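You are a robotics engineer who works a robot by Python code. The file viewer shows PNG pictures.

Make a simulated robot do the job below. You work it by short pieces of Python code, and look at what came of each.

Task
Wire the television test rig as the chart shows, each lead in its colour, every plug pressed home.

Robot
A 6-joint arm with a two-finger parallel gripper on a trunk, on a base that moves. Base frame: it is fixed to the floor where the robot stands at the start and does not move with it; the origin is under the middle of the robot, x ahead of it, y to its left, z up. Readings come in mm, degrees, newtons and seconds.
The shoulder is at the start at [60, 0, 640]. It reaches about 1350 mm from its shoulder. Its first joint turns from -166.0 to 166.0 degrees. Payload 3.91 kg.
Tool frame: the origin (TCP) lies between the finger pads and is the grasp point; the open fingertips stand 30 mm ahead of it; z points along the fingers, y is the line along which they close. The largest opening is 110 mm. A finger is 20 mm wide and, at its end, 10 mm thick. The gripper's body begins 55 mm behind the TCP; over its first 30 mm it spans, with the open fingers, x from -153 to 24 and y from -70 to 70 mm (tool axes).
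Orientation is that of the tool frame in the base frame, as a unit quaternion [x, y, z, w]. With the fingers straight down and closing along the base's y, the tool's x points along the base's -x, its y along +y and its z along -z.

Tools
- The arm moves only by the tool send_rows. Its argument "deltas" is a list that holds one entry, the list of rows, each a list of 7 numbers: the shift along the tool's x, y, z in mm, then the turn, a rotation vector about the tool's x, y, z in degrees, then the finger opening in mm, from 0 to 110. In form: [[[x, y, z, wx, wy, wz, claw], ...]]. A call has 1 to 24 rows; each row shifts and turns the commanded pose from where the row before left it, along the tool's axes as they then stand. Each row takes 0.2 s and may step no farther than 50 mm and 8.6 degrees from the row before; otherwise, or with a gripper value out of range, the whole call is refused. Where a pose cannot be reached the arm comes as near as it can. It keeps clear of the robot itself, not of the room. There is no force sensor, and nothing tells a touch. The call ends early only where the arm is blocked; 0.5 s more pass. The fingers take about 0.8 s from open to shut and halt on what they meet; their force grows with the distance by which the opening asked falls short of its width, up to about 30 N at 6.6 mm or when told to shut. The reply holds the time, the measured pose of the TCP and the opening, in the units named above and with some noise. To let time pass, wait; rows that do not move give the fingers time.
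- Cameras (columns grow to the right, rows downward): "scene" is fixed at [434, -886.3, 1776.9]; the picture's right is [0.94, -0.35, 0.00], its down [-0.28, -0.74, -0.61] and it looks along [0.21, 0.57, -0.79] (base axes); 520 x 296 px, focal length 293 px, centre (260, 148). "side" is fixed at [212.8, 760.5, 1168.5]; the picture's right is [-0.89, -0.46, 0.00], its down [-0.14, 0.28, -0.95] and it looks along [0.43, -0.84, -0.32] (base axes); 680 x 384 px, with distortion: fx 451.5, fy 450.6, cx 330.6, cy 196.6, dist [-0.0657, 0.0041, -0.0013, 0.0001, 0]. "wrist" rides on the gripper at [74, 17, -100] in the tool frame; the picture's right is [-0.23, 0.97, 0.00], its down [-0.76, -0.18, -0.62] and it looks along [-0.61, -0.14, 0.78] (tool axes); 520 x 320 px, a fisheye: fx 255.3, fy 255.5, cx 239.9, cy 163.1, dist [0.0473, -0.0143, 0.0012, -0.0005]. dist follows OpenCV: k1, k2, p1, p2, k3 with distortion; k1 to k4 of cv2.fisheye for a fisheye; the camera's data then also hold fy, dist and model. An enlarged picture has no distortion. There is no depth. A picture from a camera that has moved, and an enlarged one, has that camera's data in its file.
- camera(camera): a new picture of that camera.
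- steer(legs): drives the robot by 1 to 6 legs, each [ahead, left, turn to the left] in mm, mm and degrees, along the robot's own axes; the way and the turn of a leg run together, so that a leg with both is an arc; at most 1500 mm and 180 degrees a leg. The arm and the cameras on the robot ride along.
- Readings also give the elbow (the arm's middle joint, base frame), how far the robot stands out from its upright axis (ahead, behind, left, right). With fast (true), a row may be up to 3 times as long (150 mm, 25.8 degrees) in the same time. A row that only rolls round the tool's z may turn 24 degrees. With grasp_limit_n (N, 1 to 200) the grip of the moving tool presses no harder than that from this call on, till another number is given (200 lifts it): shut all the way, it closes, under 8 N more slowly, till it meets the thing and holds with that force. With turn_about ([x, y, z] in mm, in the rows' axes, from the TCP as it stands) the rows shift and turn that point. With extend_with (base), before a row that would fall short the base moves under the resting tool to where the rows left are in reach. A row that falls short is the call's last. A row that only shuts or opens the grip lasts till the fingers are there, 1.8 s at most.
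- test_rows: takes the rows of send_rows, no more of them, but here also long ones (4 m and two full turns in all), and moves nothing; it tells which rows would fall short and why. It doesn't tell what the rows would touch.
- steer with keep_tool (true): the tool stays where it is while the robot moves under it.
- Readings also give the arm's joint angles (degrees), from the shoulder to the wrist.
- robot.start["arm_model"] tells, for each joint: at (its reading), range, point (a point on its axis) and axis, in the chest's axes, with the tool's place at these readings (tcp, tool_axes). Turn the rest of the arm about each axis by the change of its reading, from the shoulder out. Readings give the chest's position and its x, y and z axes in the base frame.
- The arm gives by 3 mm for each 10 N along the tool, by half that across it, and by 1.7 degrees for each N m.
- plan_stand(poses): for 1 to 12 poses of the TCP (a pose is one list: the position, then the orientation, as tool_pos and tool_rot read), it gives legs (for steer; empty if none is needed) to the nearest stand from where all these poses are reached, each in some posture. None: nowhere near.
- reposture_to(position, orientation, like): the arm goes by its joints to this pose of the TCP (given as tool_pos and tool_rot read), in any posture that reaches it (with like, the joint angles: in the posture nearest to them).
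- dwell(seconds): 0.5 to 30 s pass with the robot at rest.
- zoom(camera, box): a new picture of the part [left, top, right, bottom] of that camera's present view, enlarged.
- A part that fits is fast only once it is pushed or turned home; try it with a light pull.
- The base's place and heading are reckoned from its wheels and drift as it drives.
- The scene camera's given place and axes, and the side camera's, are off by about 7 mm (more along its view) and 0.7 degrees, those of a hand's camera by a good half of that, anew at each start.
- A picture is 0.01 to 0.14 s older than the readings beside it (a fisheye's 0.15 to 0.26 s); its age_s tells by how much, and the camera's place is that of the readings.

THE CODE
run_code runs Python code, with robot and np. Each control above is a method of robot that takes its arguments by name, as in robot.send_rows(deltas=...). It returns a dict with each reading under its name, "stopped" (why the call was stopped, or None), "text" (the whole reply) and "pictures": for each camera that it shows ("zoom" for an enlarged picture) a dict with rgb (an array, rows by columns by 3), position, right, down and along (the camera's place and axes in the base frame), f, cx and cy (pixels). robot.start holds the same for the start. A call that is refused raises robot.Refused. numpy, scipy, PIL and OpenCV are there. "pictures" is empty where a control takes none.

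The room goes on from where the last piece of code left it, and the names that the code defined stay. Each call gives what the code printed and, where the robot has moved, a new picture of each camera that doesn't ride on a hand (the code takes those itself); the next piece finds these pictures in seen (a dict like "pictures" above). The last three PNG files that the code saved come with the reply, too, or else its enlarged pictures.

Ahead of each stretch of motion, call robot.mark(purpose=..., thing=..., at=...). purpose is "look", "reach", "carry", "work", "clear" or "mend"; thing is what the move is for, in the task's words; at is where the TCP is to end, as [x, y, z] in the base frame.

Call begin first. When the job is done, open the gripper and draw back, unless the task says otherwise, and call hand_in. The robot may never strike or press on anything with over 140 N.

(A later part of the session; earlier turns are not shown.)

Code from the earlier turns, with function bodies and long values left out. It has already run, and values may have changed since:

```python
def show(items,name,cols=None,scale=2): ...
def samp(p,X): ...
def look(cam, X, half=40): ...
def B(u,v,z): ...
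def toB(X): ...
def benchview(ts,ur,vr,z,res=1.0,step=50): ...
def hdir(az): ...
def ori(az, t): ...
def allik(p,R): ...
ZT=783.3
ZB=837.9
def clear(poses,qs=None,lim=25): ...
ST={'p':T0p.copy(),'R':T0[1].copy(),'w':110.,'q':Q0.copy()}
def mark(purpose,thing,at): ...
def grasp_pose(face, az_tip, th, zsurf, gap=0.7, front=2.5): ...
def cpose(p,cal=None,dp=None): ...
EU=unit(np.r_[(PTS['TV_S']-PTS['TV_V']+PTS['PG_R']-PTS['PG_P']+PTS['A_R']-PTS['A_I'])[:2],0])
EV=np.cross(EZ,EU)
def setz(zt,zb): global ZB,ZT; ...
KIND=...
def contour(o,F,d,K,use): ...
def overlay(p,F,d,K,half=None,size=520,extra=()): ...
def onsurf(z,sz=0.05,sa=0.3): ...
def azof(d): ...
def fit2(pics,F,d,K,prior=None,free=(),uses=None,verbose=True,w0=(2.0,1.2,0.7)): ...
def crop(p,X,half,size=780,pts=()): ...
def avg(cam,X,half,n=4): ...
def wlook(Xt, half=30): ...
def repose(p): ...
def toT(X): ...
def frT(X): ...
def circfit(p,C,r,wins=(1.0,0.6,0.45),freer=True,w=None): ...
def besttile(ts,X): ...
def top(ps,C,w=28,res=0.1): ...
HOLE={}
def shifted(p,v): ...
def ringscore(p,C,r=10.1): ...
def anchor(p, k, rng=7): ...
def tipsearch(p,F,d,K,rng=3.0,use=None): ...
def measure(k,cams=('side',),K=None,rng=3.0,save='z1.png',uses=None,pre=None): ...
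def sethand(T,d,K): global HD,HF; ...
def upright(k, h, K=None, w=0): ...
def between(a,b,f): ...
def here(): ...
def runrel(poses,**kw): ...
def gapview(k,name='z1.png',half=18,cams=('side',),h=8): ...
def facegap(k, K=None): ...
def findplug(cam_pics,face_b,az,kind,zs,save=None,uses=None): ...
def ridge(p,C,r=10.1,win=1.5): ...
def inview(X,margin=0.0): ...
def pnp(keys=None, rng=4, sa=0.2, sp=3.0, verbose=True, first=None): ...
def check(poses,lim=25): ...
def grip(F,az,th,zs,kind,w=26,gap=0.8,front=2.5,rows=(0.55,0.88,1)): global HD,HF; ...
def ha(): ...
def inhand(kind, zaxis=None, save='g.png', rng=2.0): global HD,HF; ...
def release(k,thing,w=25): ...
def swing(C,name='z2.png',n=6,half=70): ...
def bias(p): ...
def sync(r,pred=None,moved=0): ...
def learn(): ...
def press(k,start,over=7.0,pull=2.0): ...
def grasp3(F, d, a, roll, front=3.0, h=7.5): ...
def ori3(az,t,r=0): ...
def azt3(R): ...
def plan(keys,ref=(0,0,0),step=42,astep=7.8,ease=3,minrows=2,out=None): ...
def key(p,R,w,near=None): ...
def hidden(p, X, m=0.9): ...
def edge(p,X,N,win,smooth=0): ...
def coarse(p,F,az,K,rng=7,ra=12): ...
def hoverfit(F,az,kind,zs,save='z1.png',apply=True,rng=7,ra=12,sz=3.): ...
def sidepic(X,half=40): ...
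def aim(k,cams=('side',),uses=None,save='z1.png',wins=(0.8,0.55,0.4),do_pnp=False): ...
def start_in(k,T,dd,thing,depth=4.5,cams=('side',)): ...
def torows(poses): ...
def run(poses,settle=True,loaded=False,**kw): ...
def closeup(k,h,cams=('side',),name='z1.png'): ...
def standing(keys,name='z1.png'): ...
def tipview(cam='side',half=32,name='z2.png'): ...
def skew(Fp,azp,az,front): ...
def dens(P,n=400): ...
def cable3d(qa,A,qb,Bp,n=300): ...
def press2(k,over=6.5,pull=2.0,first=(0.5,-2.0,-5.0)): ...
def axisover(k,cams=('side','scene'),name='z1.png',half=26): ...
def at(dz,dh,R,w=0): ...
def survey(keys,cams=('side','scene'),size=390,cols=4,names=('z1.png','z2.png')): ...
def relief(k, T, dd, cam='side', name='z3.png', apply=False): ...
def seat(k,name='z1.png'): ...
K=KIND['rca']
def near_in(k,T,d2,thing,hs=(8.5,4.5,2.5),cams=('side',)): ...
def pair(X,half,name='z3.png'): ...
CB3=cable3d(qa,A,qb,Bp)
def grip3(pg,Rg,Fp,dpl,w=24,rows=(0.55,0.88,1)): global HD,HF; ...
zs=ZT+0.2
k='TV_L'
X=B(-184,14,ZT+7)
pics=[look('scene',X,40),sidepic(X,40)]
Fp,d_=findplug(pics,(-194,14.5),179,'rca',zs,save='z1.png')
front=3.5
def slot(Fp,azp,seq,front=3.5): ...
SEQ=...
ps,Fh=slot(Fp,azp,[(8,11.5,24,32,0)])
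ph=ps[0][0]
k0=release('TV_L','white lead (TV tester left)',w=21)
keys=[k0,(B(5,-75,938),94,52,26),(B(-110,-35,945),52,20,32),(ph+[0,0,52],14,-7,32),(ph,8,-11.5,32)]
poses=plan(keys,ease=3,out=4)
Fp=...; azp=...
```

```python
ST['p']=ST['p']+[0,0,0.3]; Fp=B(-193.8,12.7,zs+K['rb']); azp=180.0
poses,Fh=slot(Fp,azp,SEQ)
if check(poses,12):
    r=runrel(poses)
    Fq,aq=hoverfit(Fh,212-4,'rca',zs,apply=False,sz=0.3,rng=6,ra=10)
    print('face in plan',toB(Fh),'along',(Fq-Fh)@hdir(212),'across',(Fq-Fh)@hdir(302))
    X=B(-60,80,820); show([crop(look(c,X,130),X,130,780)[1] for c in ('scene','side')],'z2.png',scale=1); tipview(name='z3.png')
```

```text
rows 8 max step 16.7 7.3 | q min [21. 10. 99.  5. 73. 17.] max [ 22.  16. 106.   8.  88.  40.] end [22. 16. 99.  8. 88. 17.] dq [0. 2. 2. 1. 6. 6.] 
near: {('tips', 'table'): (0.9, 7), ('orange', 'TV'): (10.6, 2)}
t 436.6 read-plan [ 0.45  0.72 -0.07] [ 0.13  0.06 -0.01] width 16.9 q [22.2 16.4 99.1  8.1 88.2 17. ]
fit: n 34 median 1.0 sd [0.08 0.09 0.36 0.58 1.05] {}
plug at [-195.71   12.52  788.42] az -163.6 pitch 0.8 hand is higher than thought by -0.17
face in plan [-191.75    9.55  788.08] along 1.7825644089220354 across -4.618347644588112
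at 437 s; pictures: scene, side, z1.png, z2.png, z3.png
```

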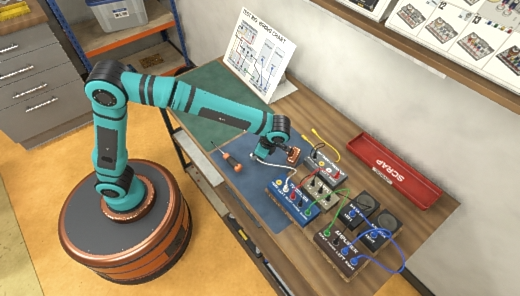

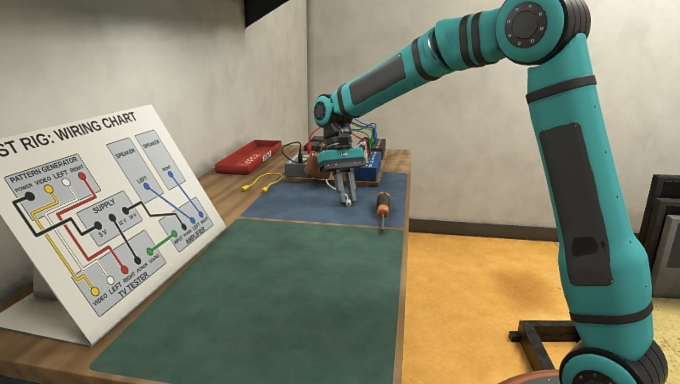

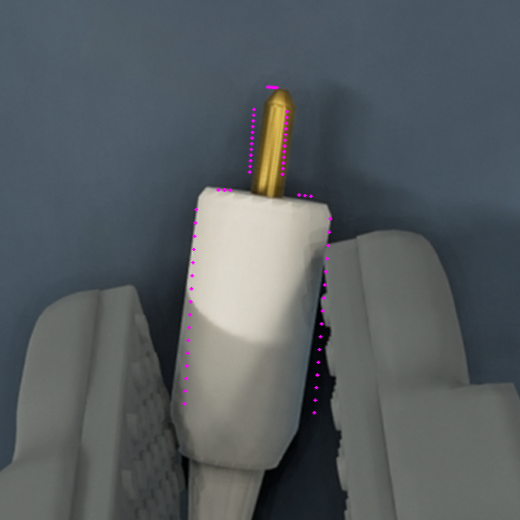

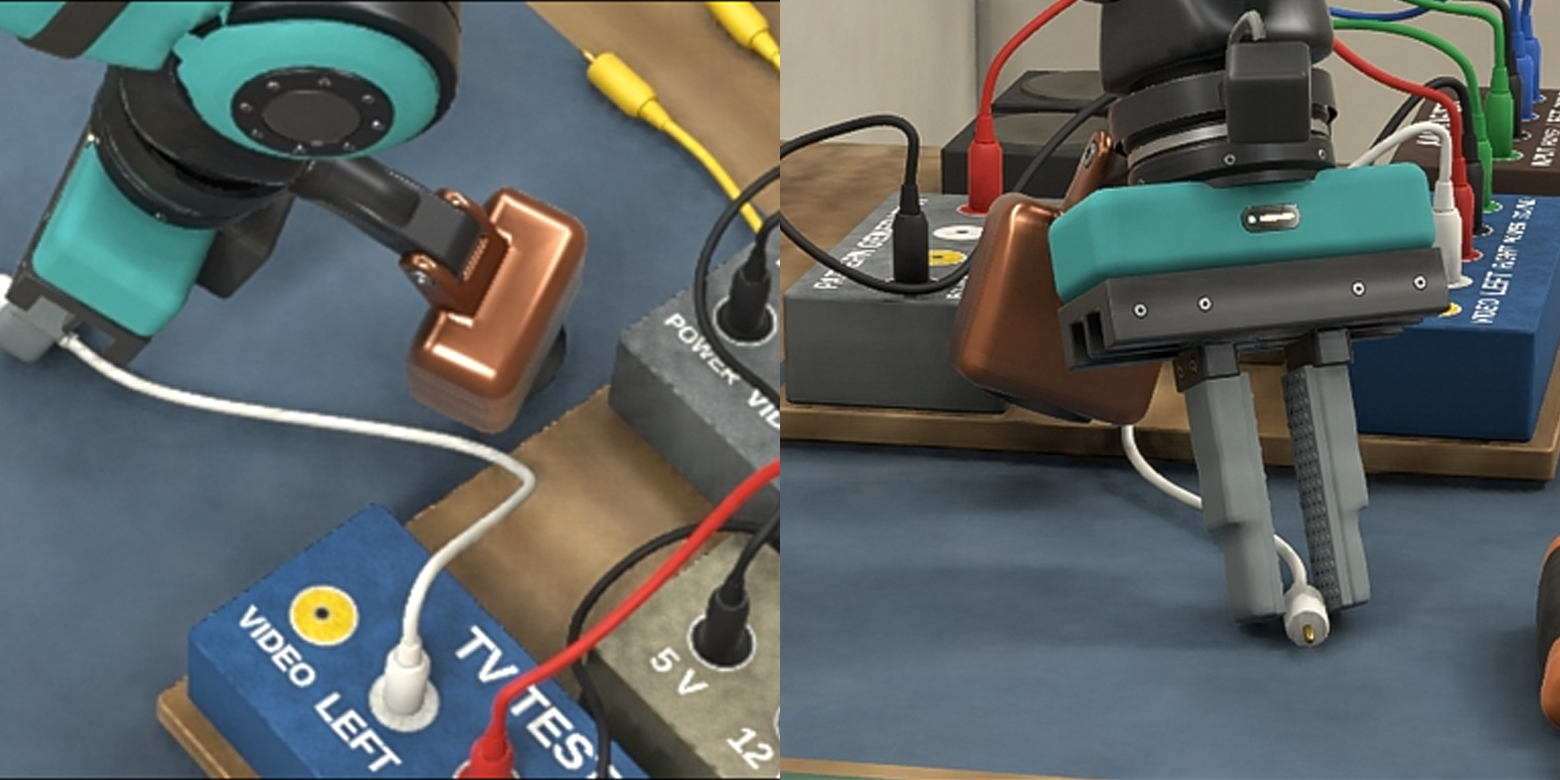

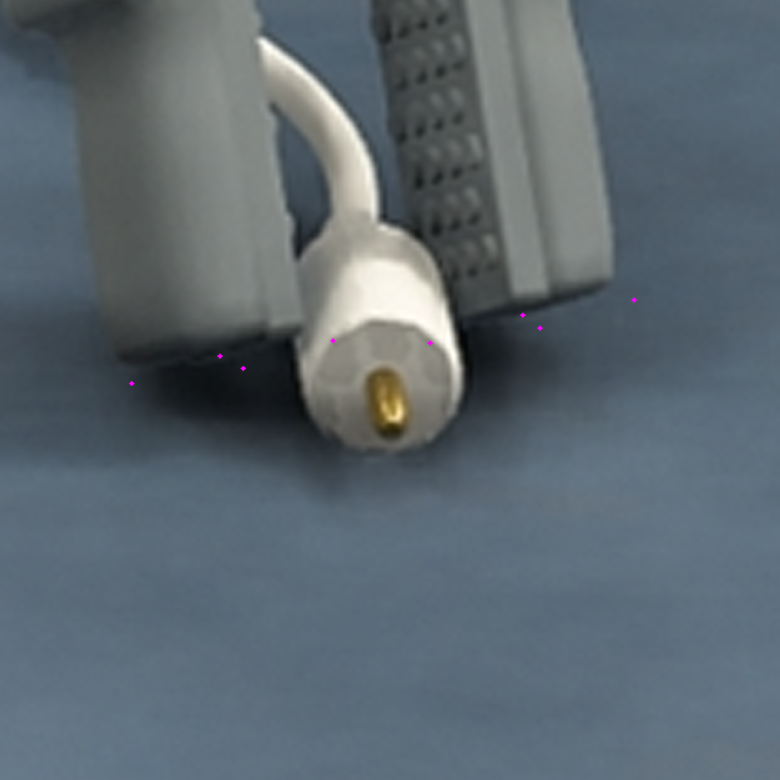

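```python
ST['p']=ST['p']+[0,0,0.9]
az=212.0; th=25; F=Fh+1.3*hdir(az)
pg,Rg=grasp_pose(F,az,th,zs,gap=0.7,front=front)
r=runrel([(pg,Rg,17),(pg,Rg,0)])
HF=toT(F); HF[1]=0; HD=ST['R'].T@hdir(az); print(HF,ha())
inhand('rca',zs+K['rb']); tipview()
```

```text
t 438.1 read-plan [ 0.38  1.28 -0.83] [ 0.27  0.15 -0.14] width 10.9 q [22.2 16.4 99.2  8.1 88.3 17. ]
[12.    0.   33.99] 65.0
  in hand [11.69 -0.   33.85] rim [-0.89 -0.69  0.   -0.87  0.39  1.19]
at 438 s; pictures: scene, side, g.png, z2.png
```

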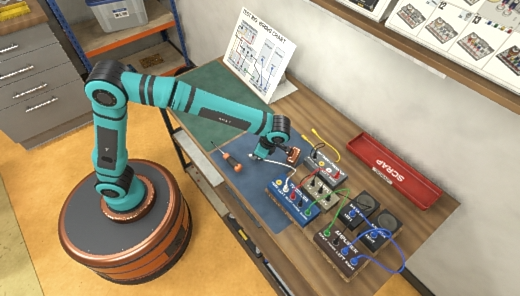

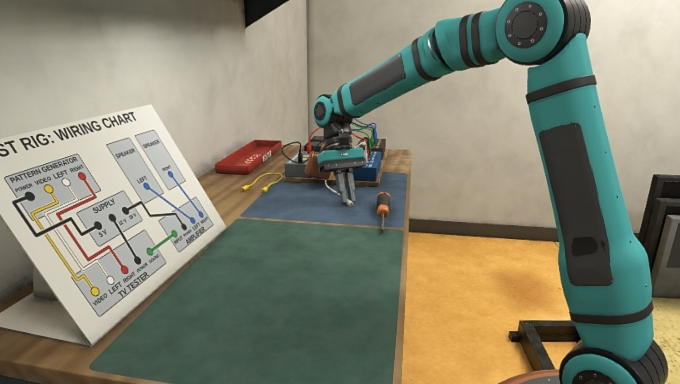

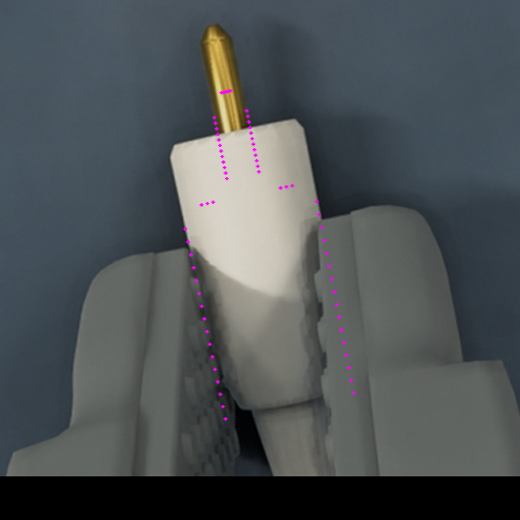

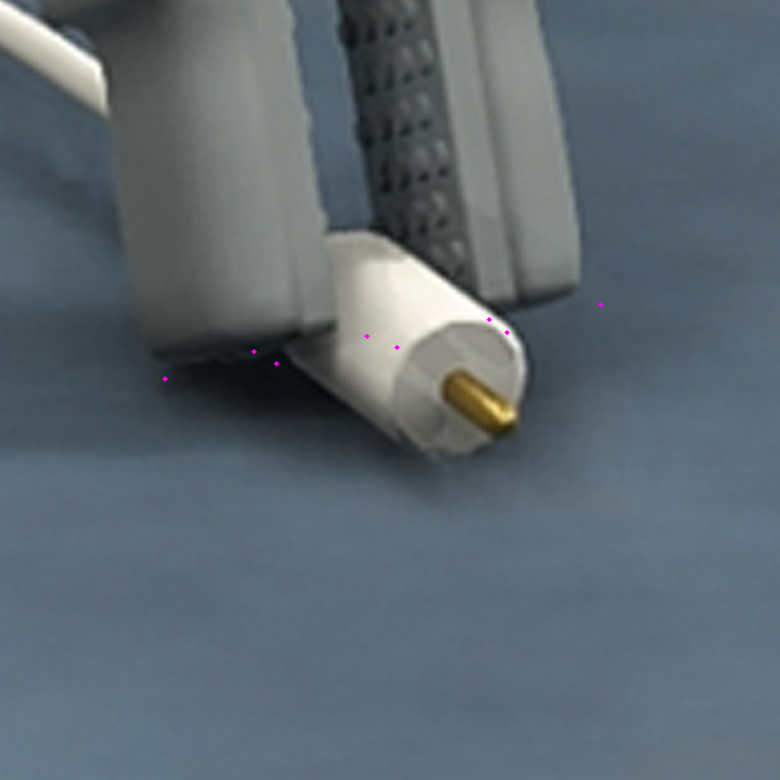

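```python
HF=HF+6.4*HD
inhand('rca',zs+K['rb'])
w=wlook(HF-12*HD,25); show([crop(w,frT(HF-14*HD),17,780)[1]],'z1.png',scale=1)
tl=ha(); k='PG_L'
for a in (-50,-55,-60):
    R_=ori(a,tl); p_=HOLE[k]-R_@HF; s=[x for x in allik(p_,R_) if x[0][4]>0]; print(a,s,clear([(p_,R_,21)],None,25))
    print('   black cable in tool frame',[tuple(np.round((B(*c)-p_)@R_).astype(int)) for c in CB3[::20][1:8]])
```

```text
in hand [17.16  0.   36.4 ] rim [-0.35 -0.35 -0.35 -0.37 -0.37 -0.37]
-50 [([14, 42, 62, -60, 101, 112], 'ok')] {('tips', 'PG'): (9.2, 0), ('tips', 'plug PG_R'): (11.9, 0), ('fing', 'PG'): (18.8, 0), ('fing', 'plug PG_P'): (21.5, 0), ('rail', 'plug PG_P'): (17.4, 0)}
   black cable in tool frame [(np.int64(-12), np.int64(-57), np.int64(-33)), (np.int64(-10), np.int64(-43), np.int64(-42)), (np.int64(2), np.int64(-32), np.int64(-54)), (np.int64(20), np.int64(-31), np.int64(-63)), (np.int64(31), np.int64(-48), np.int64(-65)), (np.int64(39), np.int64(-60), np.int64(-57)), (np.int64(42), np.int64(-70), np.int64(-44))]
-55 [([14, 45, 58, -59, 106, 112], 'ok')] {('tips', 'PG'): (9.2, 0), ('tips', 'plug PG_R'): (11.1, 0), ('fing', 'PG'): (18.8, 0), ('rail', 'plug PG_P'): (23.8, 0), ('cam', 'tray'): (17.6, 0)}
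   black cable in tool frame [(np.int64(-14), np.int64(-61), np.int64(-29)), (np.int64(-12), np.int64(-48), np.int64(-38)), (np.int64(1), np.int64(-38), np.int64(-51)), (np.int64(19), np.int64(-39), np.int64(-60)), (np.int64(30), np.int64(-56), np.int64(-61)), (np.int64(37), np.int64(-68), np.int64(-52)), (np.int64(39), np.int64(-77), np.int64(-38))]
-60 [([14, 47, 54, -58, 110, 113], 'ok')] {('tips', 'PG'): (9.2, 0), ('tips', 'plug PG_R'): (10.6, 0), ('fing', 'PG'): (18.8, 0), ('cam', 'tray'): (6.8, 0)}
   black cable in tool frame [(np.int64(-16), np.int64(-65), np.int64(-24)), (np.int64(-13), np.int64(-53), np.int64(-34)), (np.int64(0), np.int64(-44), np.int64(-48)), (np.int64(17), np.int64(-47), np.int64(-57)), (np.int64(27), np.int64(-64), np.int64(-56)), (np.int64(34), np.int64(-76), np.int64(-46)), (np.int64(36), np.int64(-83), np.int64(-32))]
at 438 s; pictures: g.png, z1.png
```

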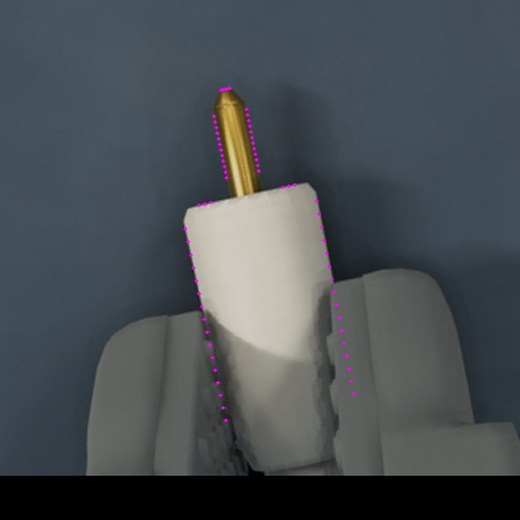

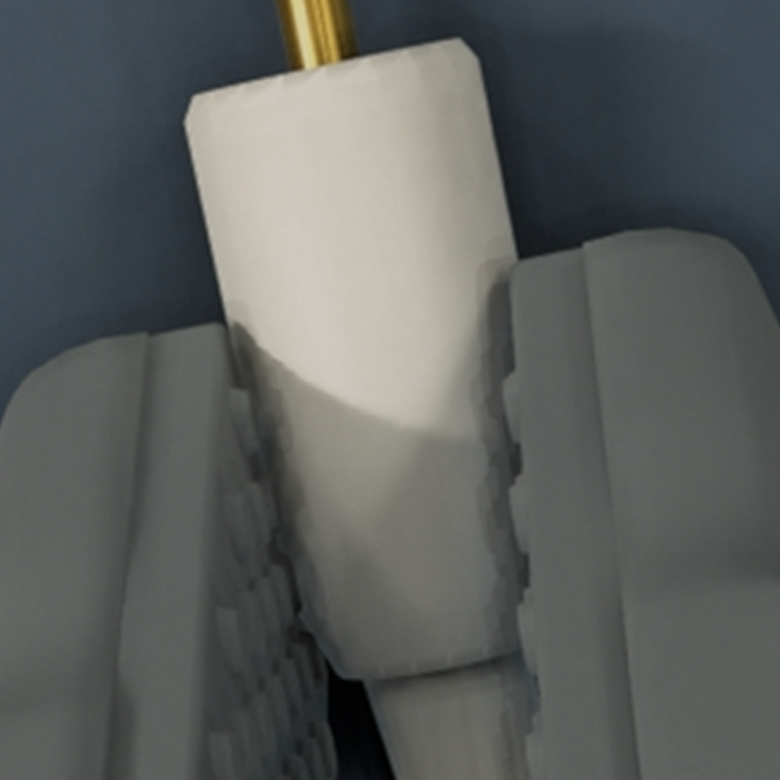

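```python
ST['p']=ST['p']+[0,0,0.8]
F=frT(HF); F=B(*toB(F)[:2],zs+K['rb'])
pg,Rg=grasp_pose(F,211.0,25,zs,gap=0.4,front=1.5)
mark('mend','white lead, loose plug: slid forward in the grip',pg)
poses=[(ST['p'].copy(),ST['R'],20),(pg+[0,0,0.6],Rg,20),(pg,Rg,20)]
if check(poses,12):
    r=runrel(poses)
    Fq,aq=hoverfit(F,196,'rca',zs,apply=False,sz=0.3,rng=7,ra=14)
    print('face in plan',toB(F),'along',(Fq-F)@hdir(211),'across',(Fq-F)@hdir(301)); tipview()
```

```text
rows 3 max step 7.8 1.0 | q min [22. 16. 99.  8. 88. 17.] max [ 22.  16. 100.   9.  88.  18.] end [ 22.  16. 100.   9.  88.  18.] dq [0. 1. 1. 0. 0. 1.] 
near: {('tips', 'table'): (0.6, 2), ('orange', 'board'): (11.9, 2)}
t 439.8 read-plan [ 0.84  0.21 -0.41] [ 0.05 -0.21 -0.02] width 19.9 q [ 22.2  15.6 100.3   8.5  87.4  17.8]
fit: n 41 median 0.46 sd [0.06 0.08 0.35 0.52 0.99] {}
plug at [-198.1    11.31  789.07] az -170.7 pitch -0.9 hand is higher than thought by -1.16
face in plan [-197.68    5.84  788.08] along -2.4625322505284903 across -4.900413960326771
at 440 s; pictures: scene, side, z1.png, z2.png
```

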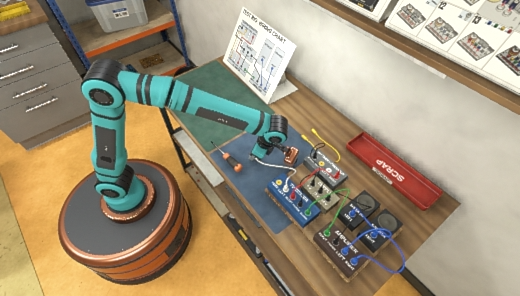

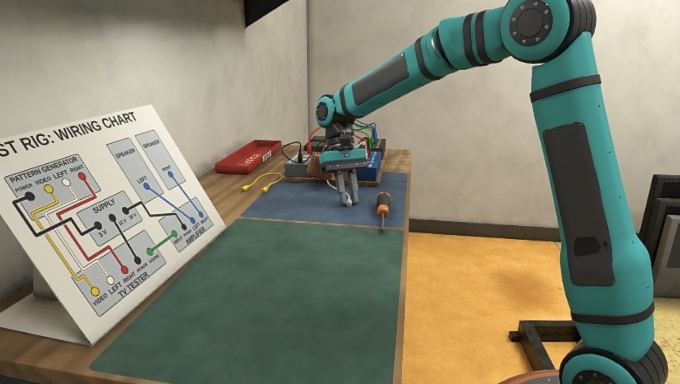

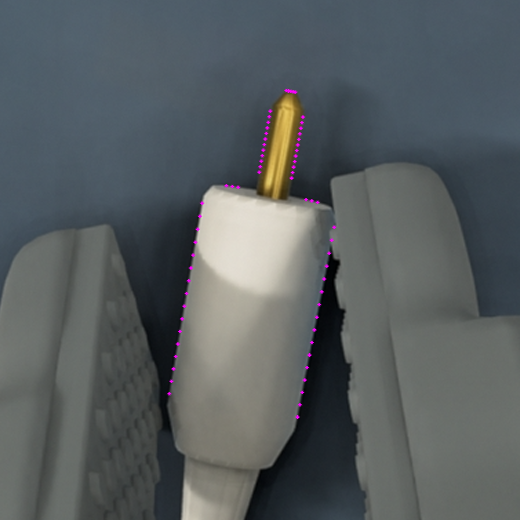

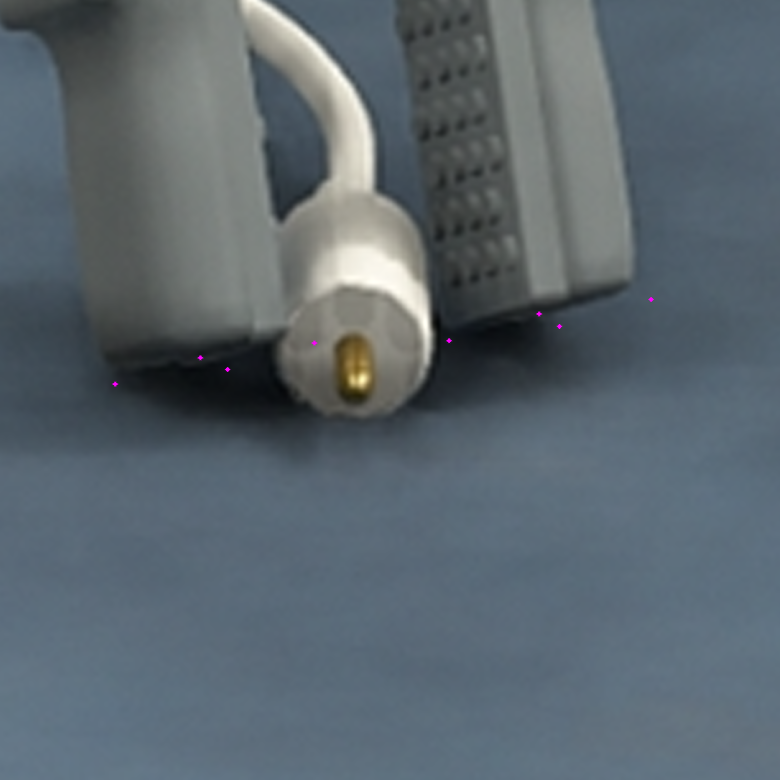

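```python
az=211.0; pg=pg-0.9*hdir(az)
r=runrel([(pg,Rg,0)])
HF=toT(F); HF[1]=0; HD=ST['R'].T@hdir(az)
def inhand2(kind,zaxis,rng=7):
    global HF
    K_=KIND[kind]; w=wlook(HF+0.3*K_['lp']*HD,30); F_=frT(HF); d=ST['R']@HD; o,_=cpose(w); best=(-1,0)
    for s in np.arange(-rng,rng+.1,0.25):
        X,N,tag=contour(o,F_+s*d,d,K_,{'body':0}); A,_=samp(w,X+0.35*N); Bb,_=samp(w,X-0.35*N); wt=np.array([{'pin':.4,'tip':1.5,'rim':2}[t] for t in tag])
        sc=(np.sqrt(np.linalg.norm(np.sqrt(np.maximum(A,0)+4)-np.sqrt(np.maximum(Bb,0)+4),axis=-1))*wt).sum()
        if sc>best[0]: best=(sc,s)
    HF=HF+best[1]*HD; inhand(kind,zaxis,rng=1.0); print('front',(HF-np.array([10,0,30.]))@HD)
inhand2('rca',zs+K['rb']); tipview()
```

```text
t 441.0 read-plan [ 0.89  0.41 -0.39] [ 0.14 -0.06 -0.06] width 11.0 q [ 22.2  15.7 100.2   8.5  87.6  17.8]
  in hand [ 9.46 -0.   32.48] rim [0.18 0.18 0.17 0.14 0.13 0.13]
front 0.5576338615555285
at 441 s; pictures: scene, side, g.png, z2.png
```

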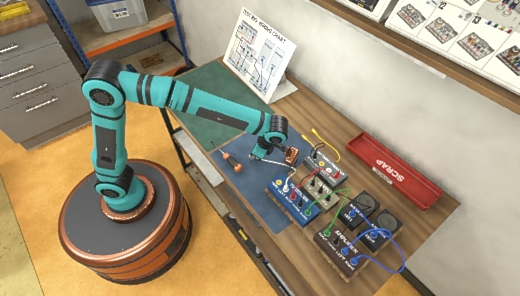

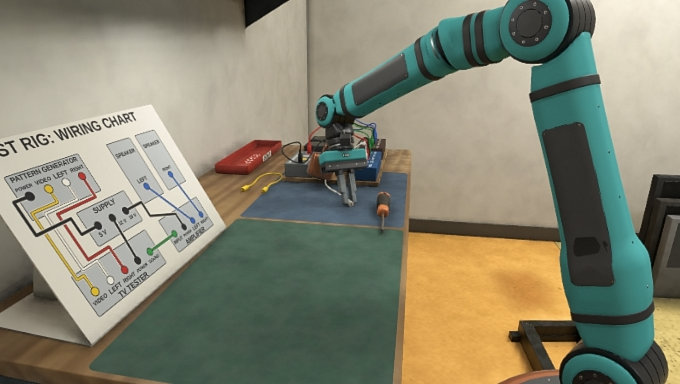

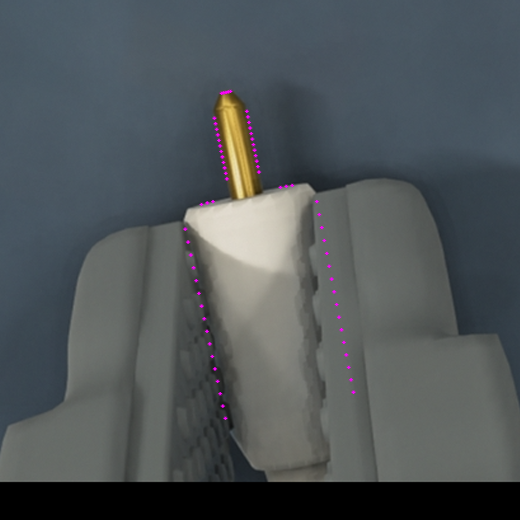

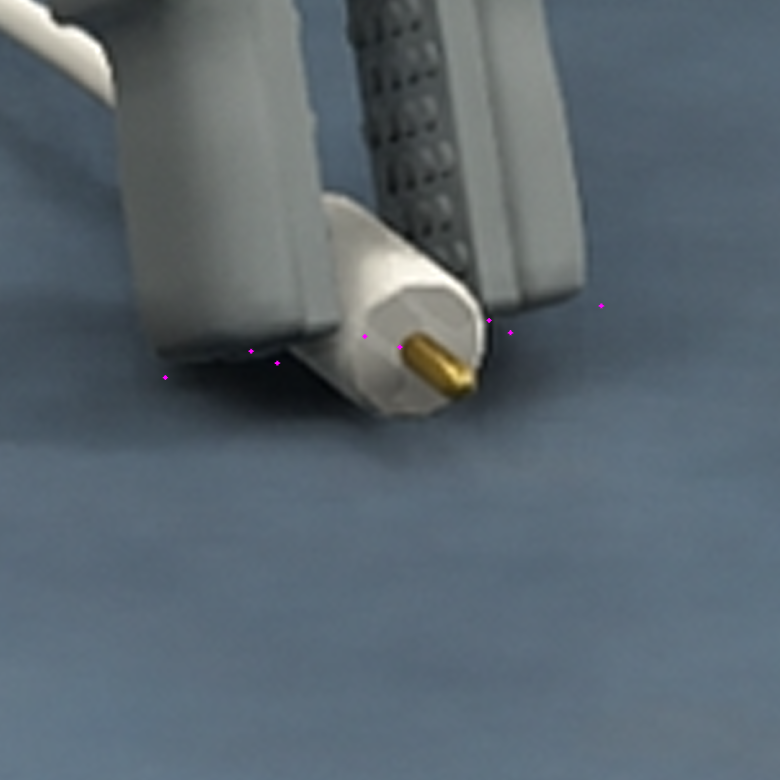

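```python
tl=ha(); k='PG_L'; hf=HOLE[k]+[0,0,K['lp']+18]
keys=[(B(-196,8,830),30,-22,0),(B(-150,35,920),12,10,0),(B(-60,100,965),-20,44,0),(B(38,165,960),-47,61,0),(B(75,183,915),-56,tl,0),(hf,-57,tl,0)]
poses=plan(keys,ref=HF,step=38,ease=3,out=5)
if check(poses):
    mark('carry','white lead (to pattern generator left)',hf-ori(-57,tl)@HF)
    r=run(poses)
    pnp(first='PG_V',rng=7)
    T,dd=aim(k,wins=(1.5,0.8,0.55,0.4)); d2=relief(k,T,dd)
    X=B(40,170,870); show([crop(look(c,X,130),X,130,780)[1] for c in ('scene','side')],'z2.png',scale=1)
```

```text
rows 23 max step 36.1 7.5 | q min [ 11.   5.  52. -61.  67.  18.] max [ 22.  45. 100.   8. 110. 111.] end [ 14.  45.  55. -59. 108. 111.] dq [1. 6. 8. 7. 7. 8.] 
near: {('tips', 'table'): (12.7, 0), ('orange', 'TV'): (12.5, 0), ('tips', 'plug PG_R'): (19.5, 22)}
t 446.6 read-plan [-0.34  0.73 -2.12] [0.2  0.07 0.25] width 11.0 q [ 14.3  44.5  55.8 -59.  107.9 111.3]
  pnp {'PG_V': 70} res 0.09 shift [ 0.58 -0.22  0.07] turn [0.07 0.19 0.  ] sd [0.36 0.24 0.09 0.09 0.09 0.2 ]
fit: n 73 median 0.57 sd [0.07 0.07 0.04 0.34 0.51] {}
  predicted tip-hole [ 0.13  0.56 15.95] | fitted [ 0.39  0.37 15.79] tilt [ 0.47 -0.61]
  relief off by 0.85 along [ 0.23 -0.97  0.01] -> 1.3 deg
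at 447 s; pictures: scene, side, z1.png, z3.png, z2.png
```

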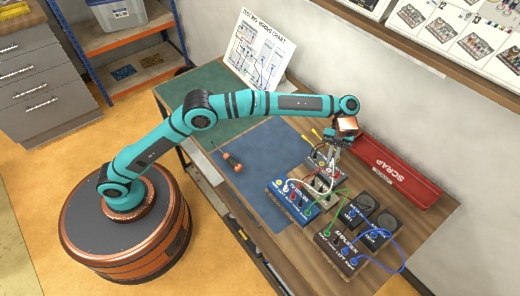

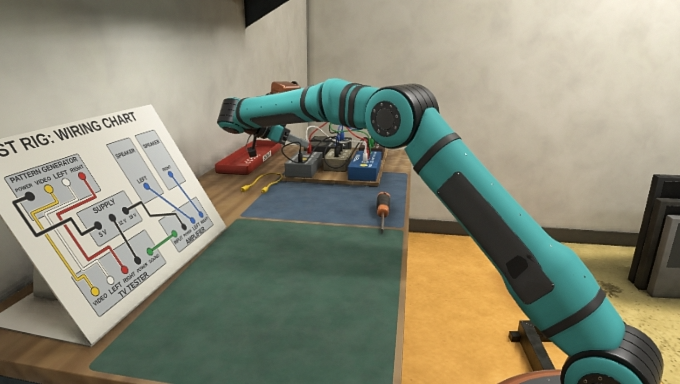

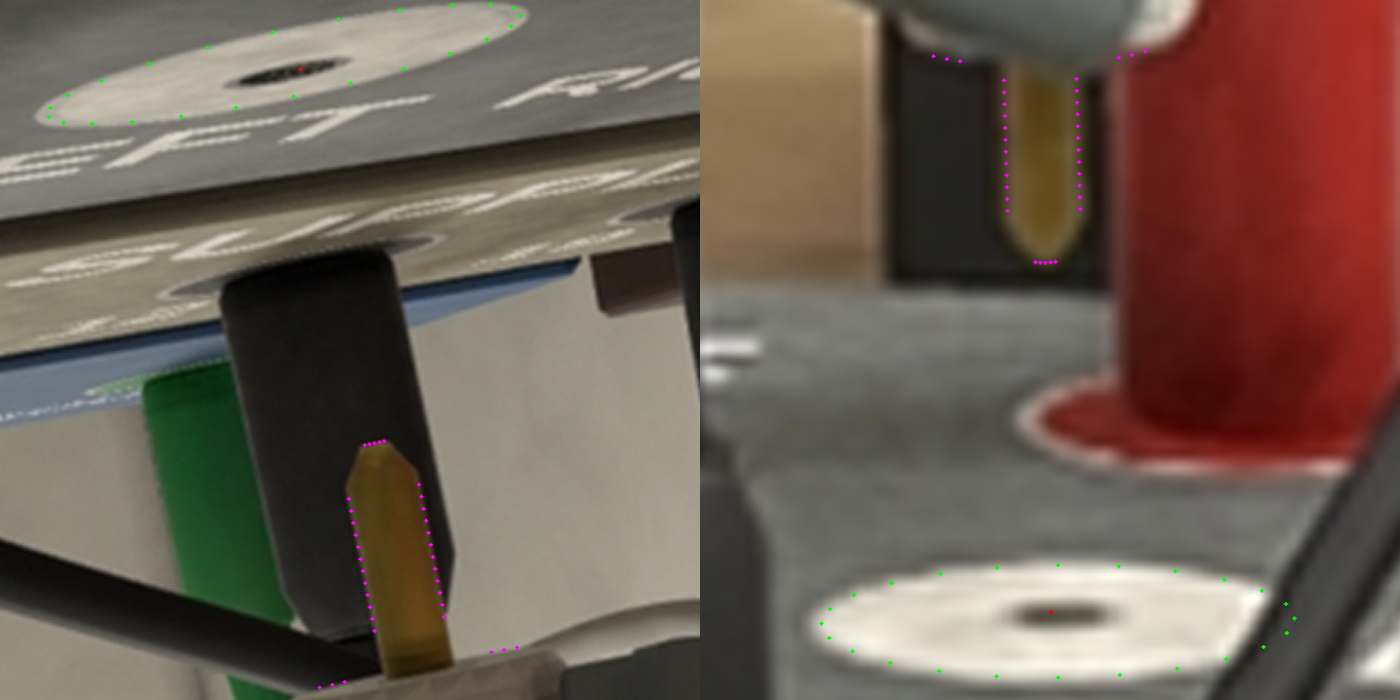

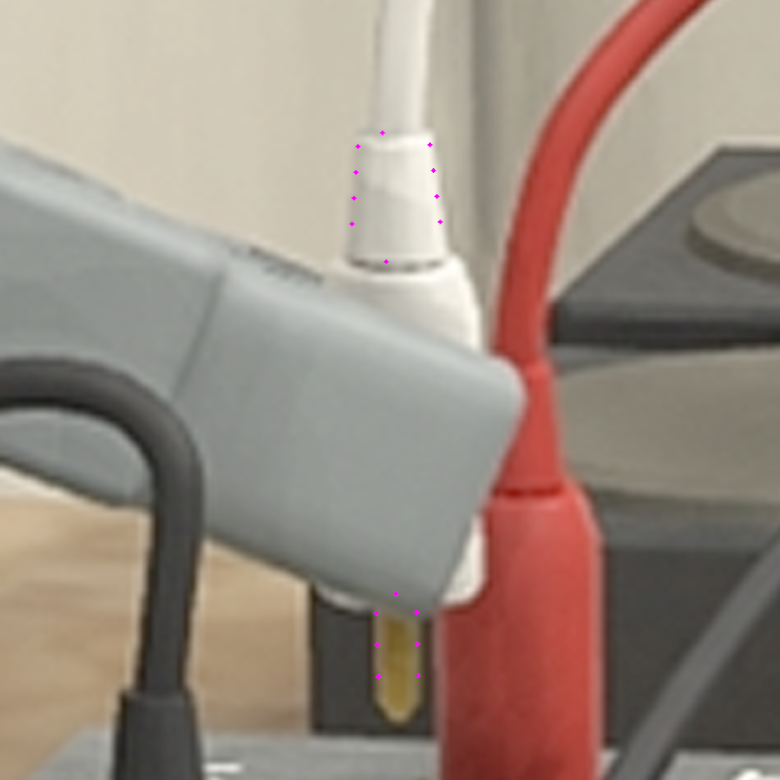

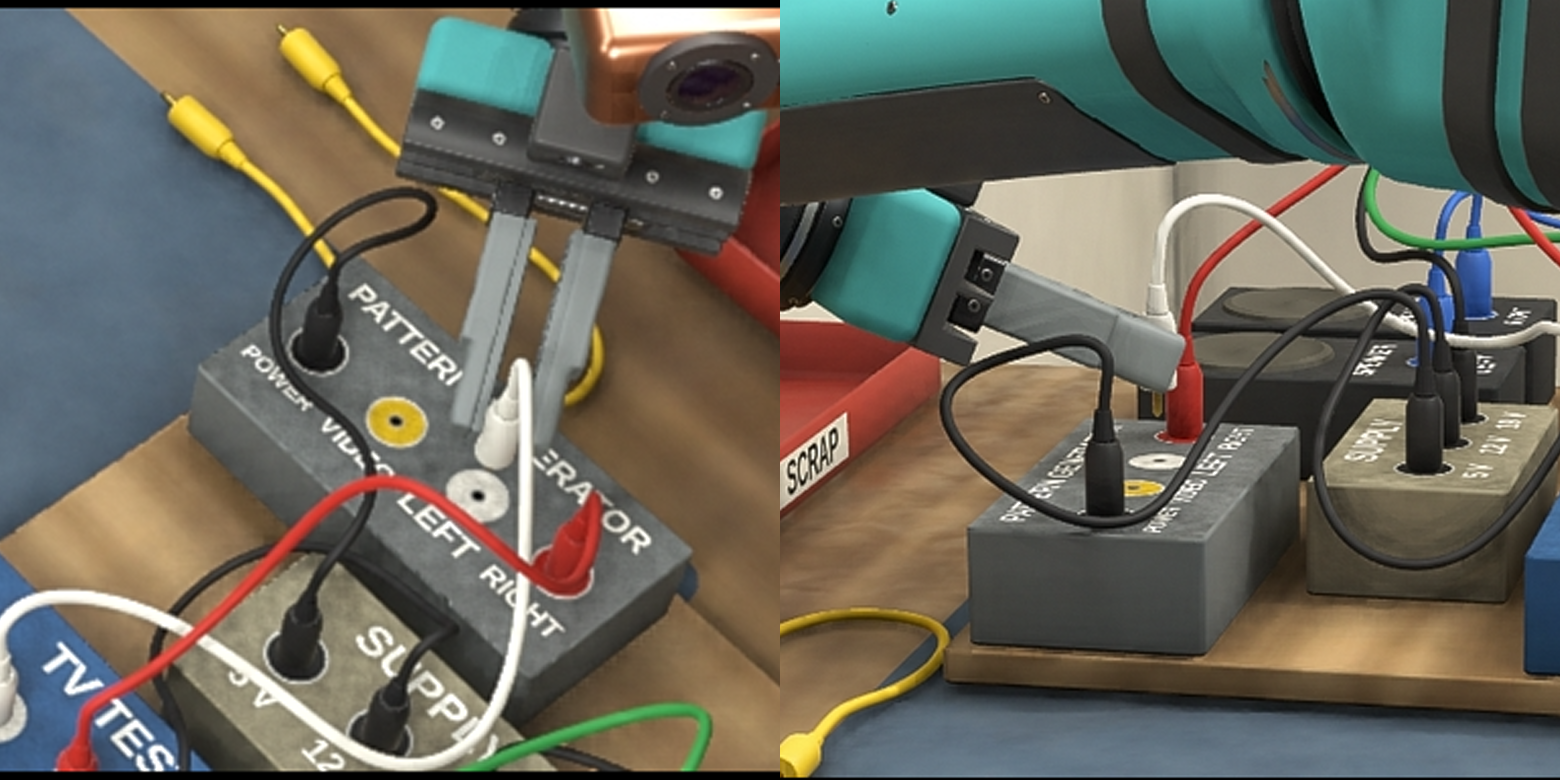

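```python
near_in(k,T,d2,'white lead (pattern generator left)',hs=(9.5,4.5,2.0))
```

```text
plug angle 65.23344288993096
rows 3 max step 6.5 0.5 | q min [ 14.  45.  57. -59. 107. 112.] max [ 14.  45.  57. -59. 108. 113.] end [ 14.  45.  57. -59. 107. 113.] dq [0. 0. 1. 0. 0. 1.] 
near: {}
t 448.1 read-plan [ 0.34 -0.1   0.75] [ 0.04  0.2  -0.48] width 11.0 q [ 14.3  44.9  56.8 -58.9 107.8 112.7]
at 448 s; pictures: scene, side, z1.png
```

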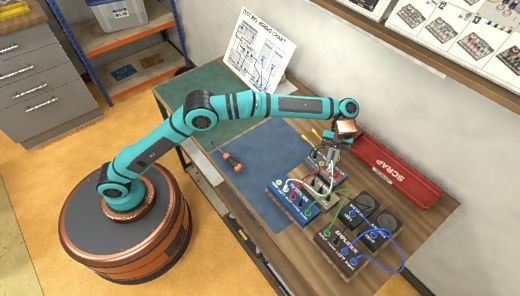

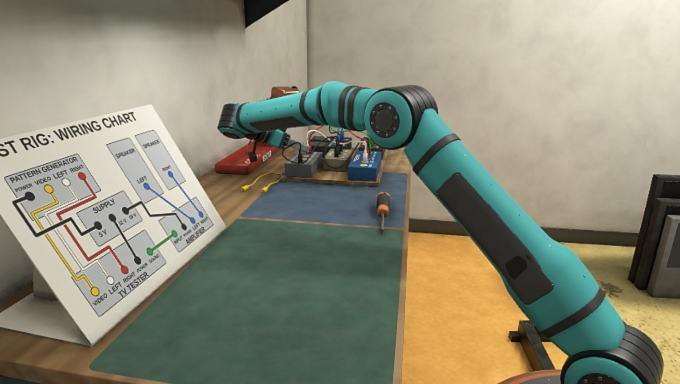

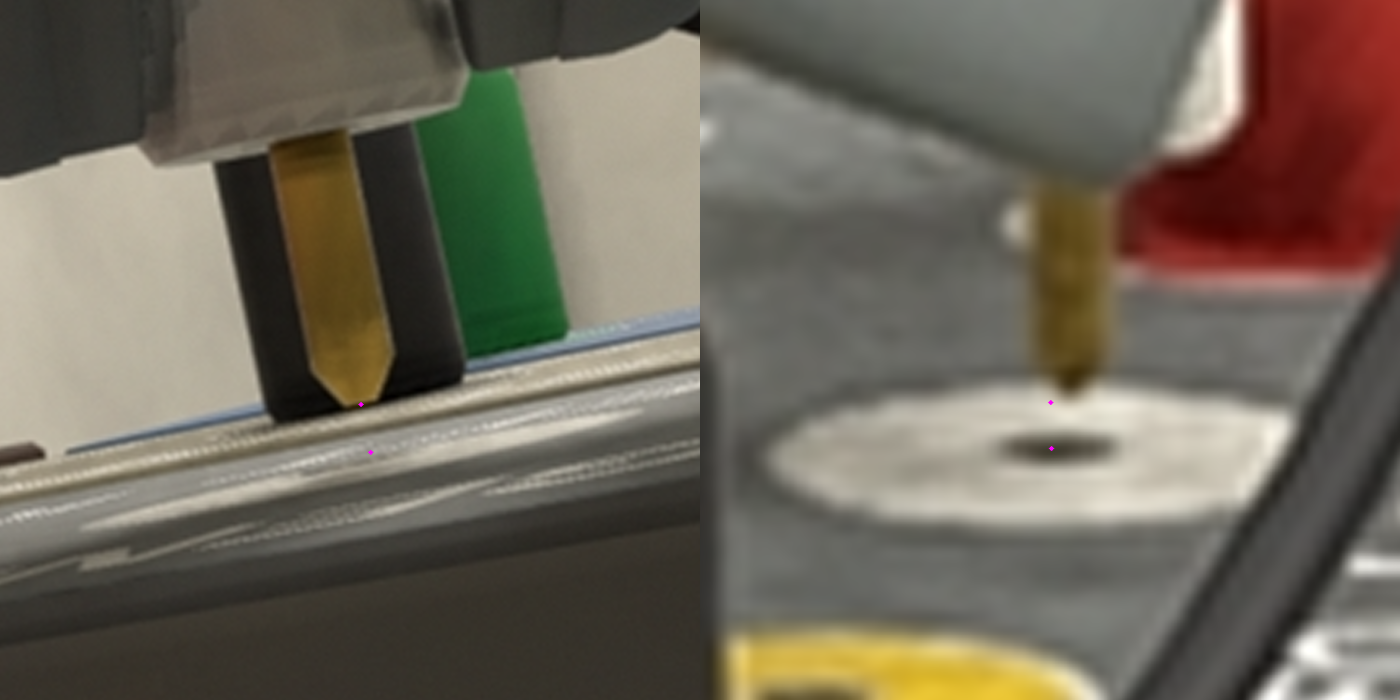

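```python
ST['p']=ST['p']-0.1*EU-0.4*EV+[0,0,0.3]
r=runrel([upright(k,h) for h in (1.3,0.0,-2.0,-4.0)])
gapview(k,half=13,h=5)
```

```text
t 450.0 read-plan [-0.25  1.06  1.01] [-0.13  0.12 -0.13] width 11.0 q [ 14.2  45.   57.3 -58.9 107.3 113.2]
at 450 s; pictures: scene, side, z1.png
```

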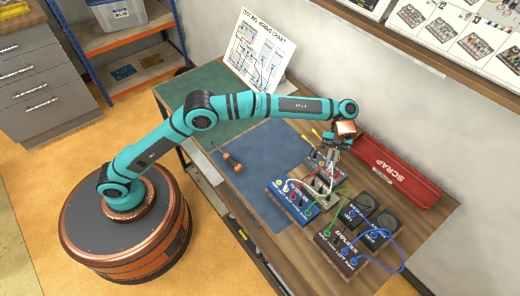

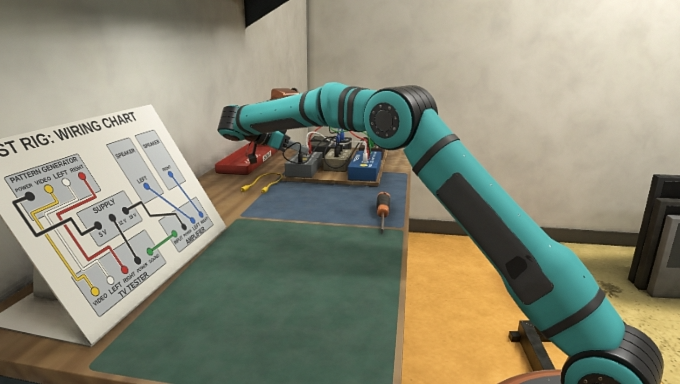

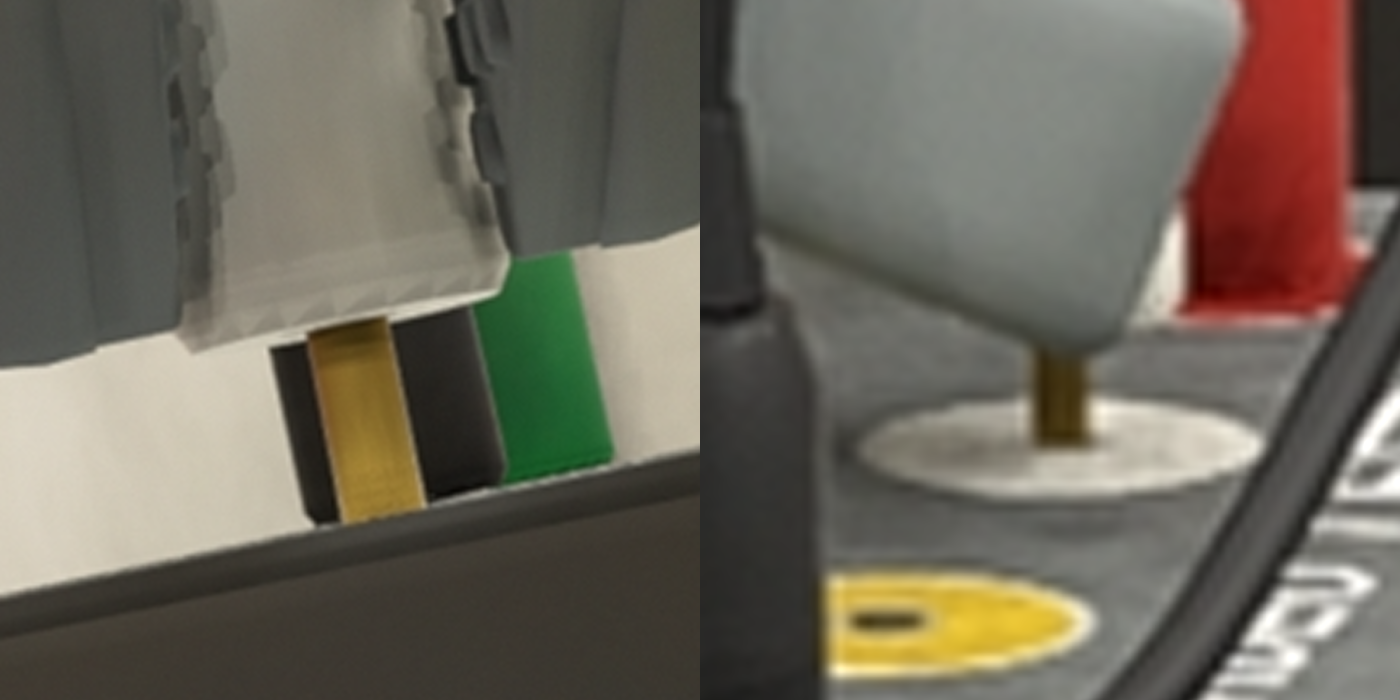

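```python
r=press(k,-4.0,over=6.5)
seat(k)
ims=[]
for kk in ('PG_P','PG_L','PG_R'):
    c=HOLE[kk]+[0,0,31]; p=sidepic(c,40); ims.append(crop(p,c,11,520,[HOLE[kk]+[0,0,h] for h in (26,36)])[1])
show(ims,'z2.png',scale=1)
```

```text
t 450.8 read-plan [-0.16  0.24  5.85] [-0.71  0.28 -0.21] width 11.0 q [ 14.2  45.2  57.8 -59.2 107.1 113.9]
t 452.0 read-plan [ 0.17  0.04 -2.91] [ 0.02  0.12 -0.37] width 11.0 q [ 14.2  45.   57.8 -58.6 107.  113.7]
at 452 s; pictures: scene, side, z1.png, z2.png
```

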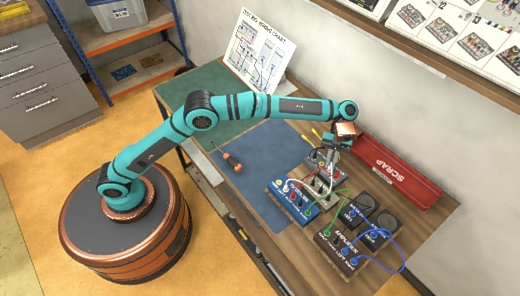

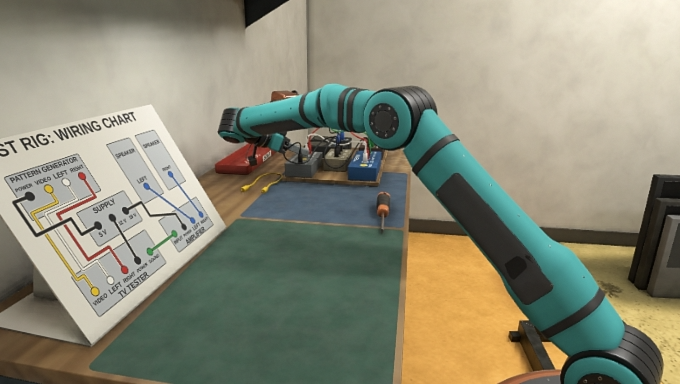

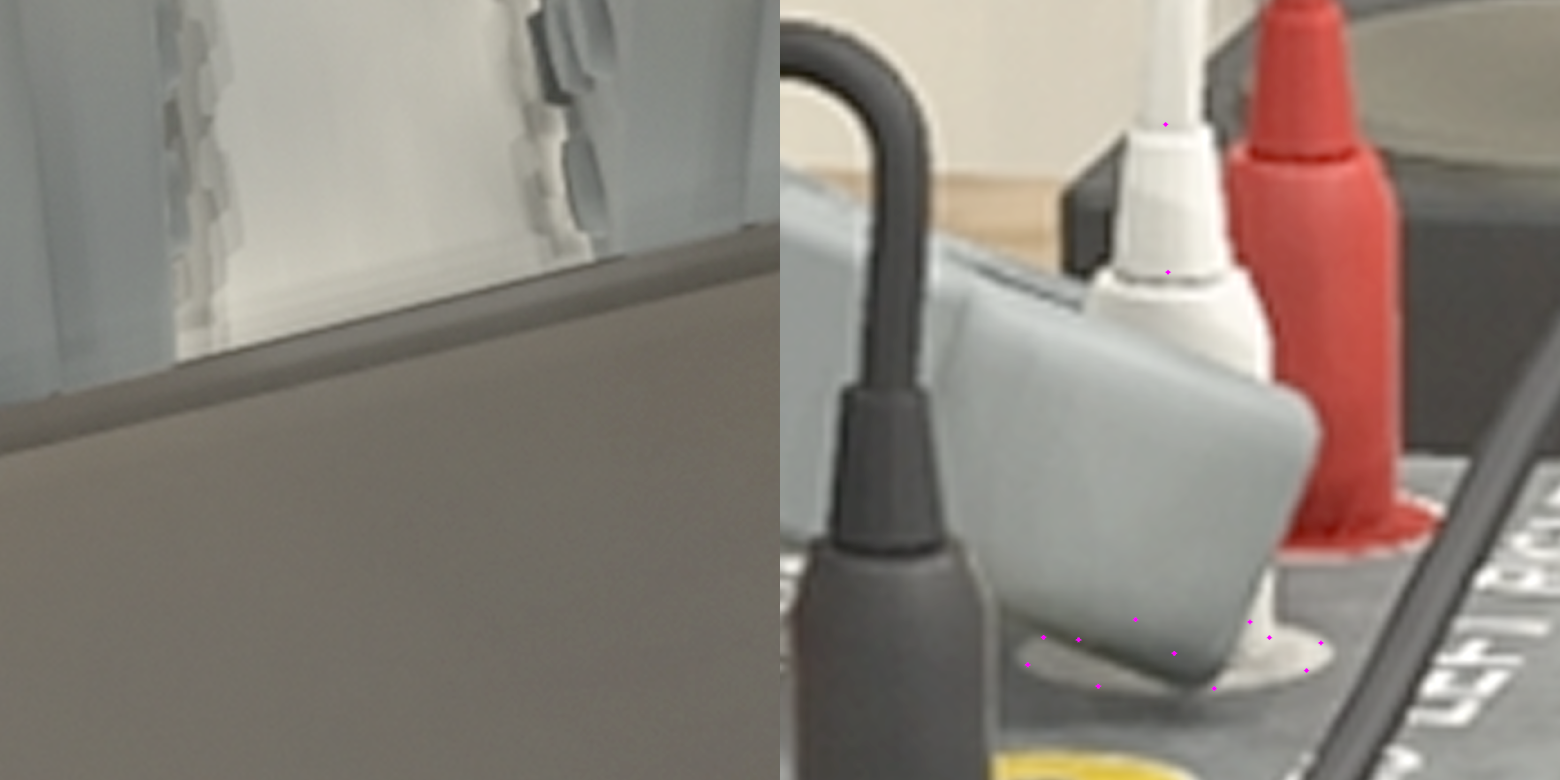

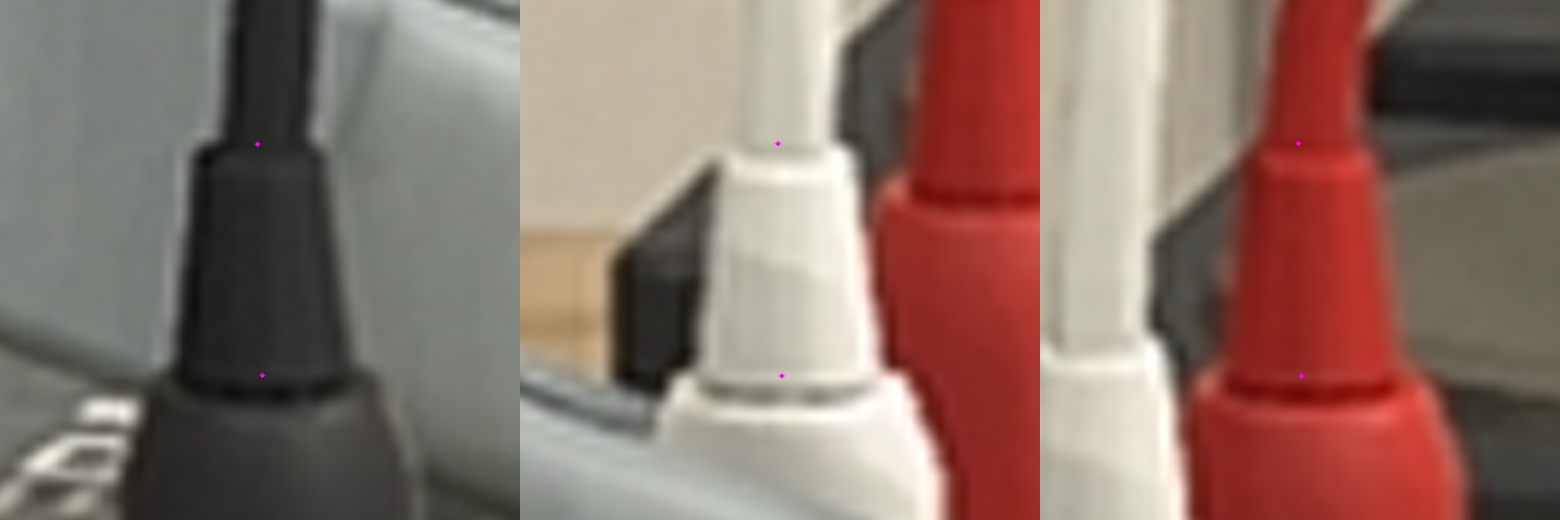

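```python
zs=ZT
ts=[look('scene',B(-110,285,ZT+5),70)]
show([benchview(ts,(-170,-50),(230,340),ZT+6.4,res=0.17,step=10)],'z2.png',scale=1)
X=B(-127,308,ZT+7); pics=[look('scene',X,40),sidepic(X,40)]
Fy,dy=findplug(pics,(-137,309),177,'rca',zs,save='z1.png')
for a in (azof(dy)%360,175,172):
    pg,Rg=grasp_pose(skew(Fy,azof(dy),a,3.5),a,26,zs,gap=0.6,front=3.5); print(a,[x for x in allik(pg,Rg) if x[0][4]>0],clear([(pg,Rg,24)],None,30))
```

```text
fit: n 83 median 0.53 sd [0.18 0.23 0.14 0.88 0.3 ] {}
plug at [-136.37  309.87  788.28] az 173.3 pitch 1.0
173.33170786147588 [([17, 39, 63, 23, 90, 60], 'ok')] {('tips', 'table'): (0.6, 0), ('fing', 'table'): (24.0, 0), ('orange', 'PG'): (17.4, 0), ('orange', 'board'): (20.5, 0), ('orange', 'table'): (23.3, 0), ('orange', 'tray'): (10.8, 0)}
175 [([17, 40, 63, 23, 91, 59], 'ok')] {('tips', 'table'): (0.6, 0), ('fing', 'table'): (24.0, 0), ('orange', 'PG'): (22.5, 0), ('orange', 'board'): (23.4, 0), ('orange', 'table'): (23.3, 0), ('orange', 'tray'): (6.5, 0)}
172 [([17, 39, 64, 23, 90, 61], 'ok')] {('tips', 'table'): (0.6, 0), ('fing', 'table'): (24.0, 0), ('orange', 'PG'): (13.3, 0), ('orange', 'board'): (18.5, 0), ('orange', 'table'): (23.3, 0), ('orange', 'tray'): (14.3, 0)}
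at 452 s; pictures: z2.png, z1.png
```

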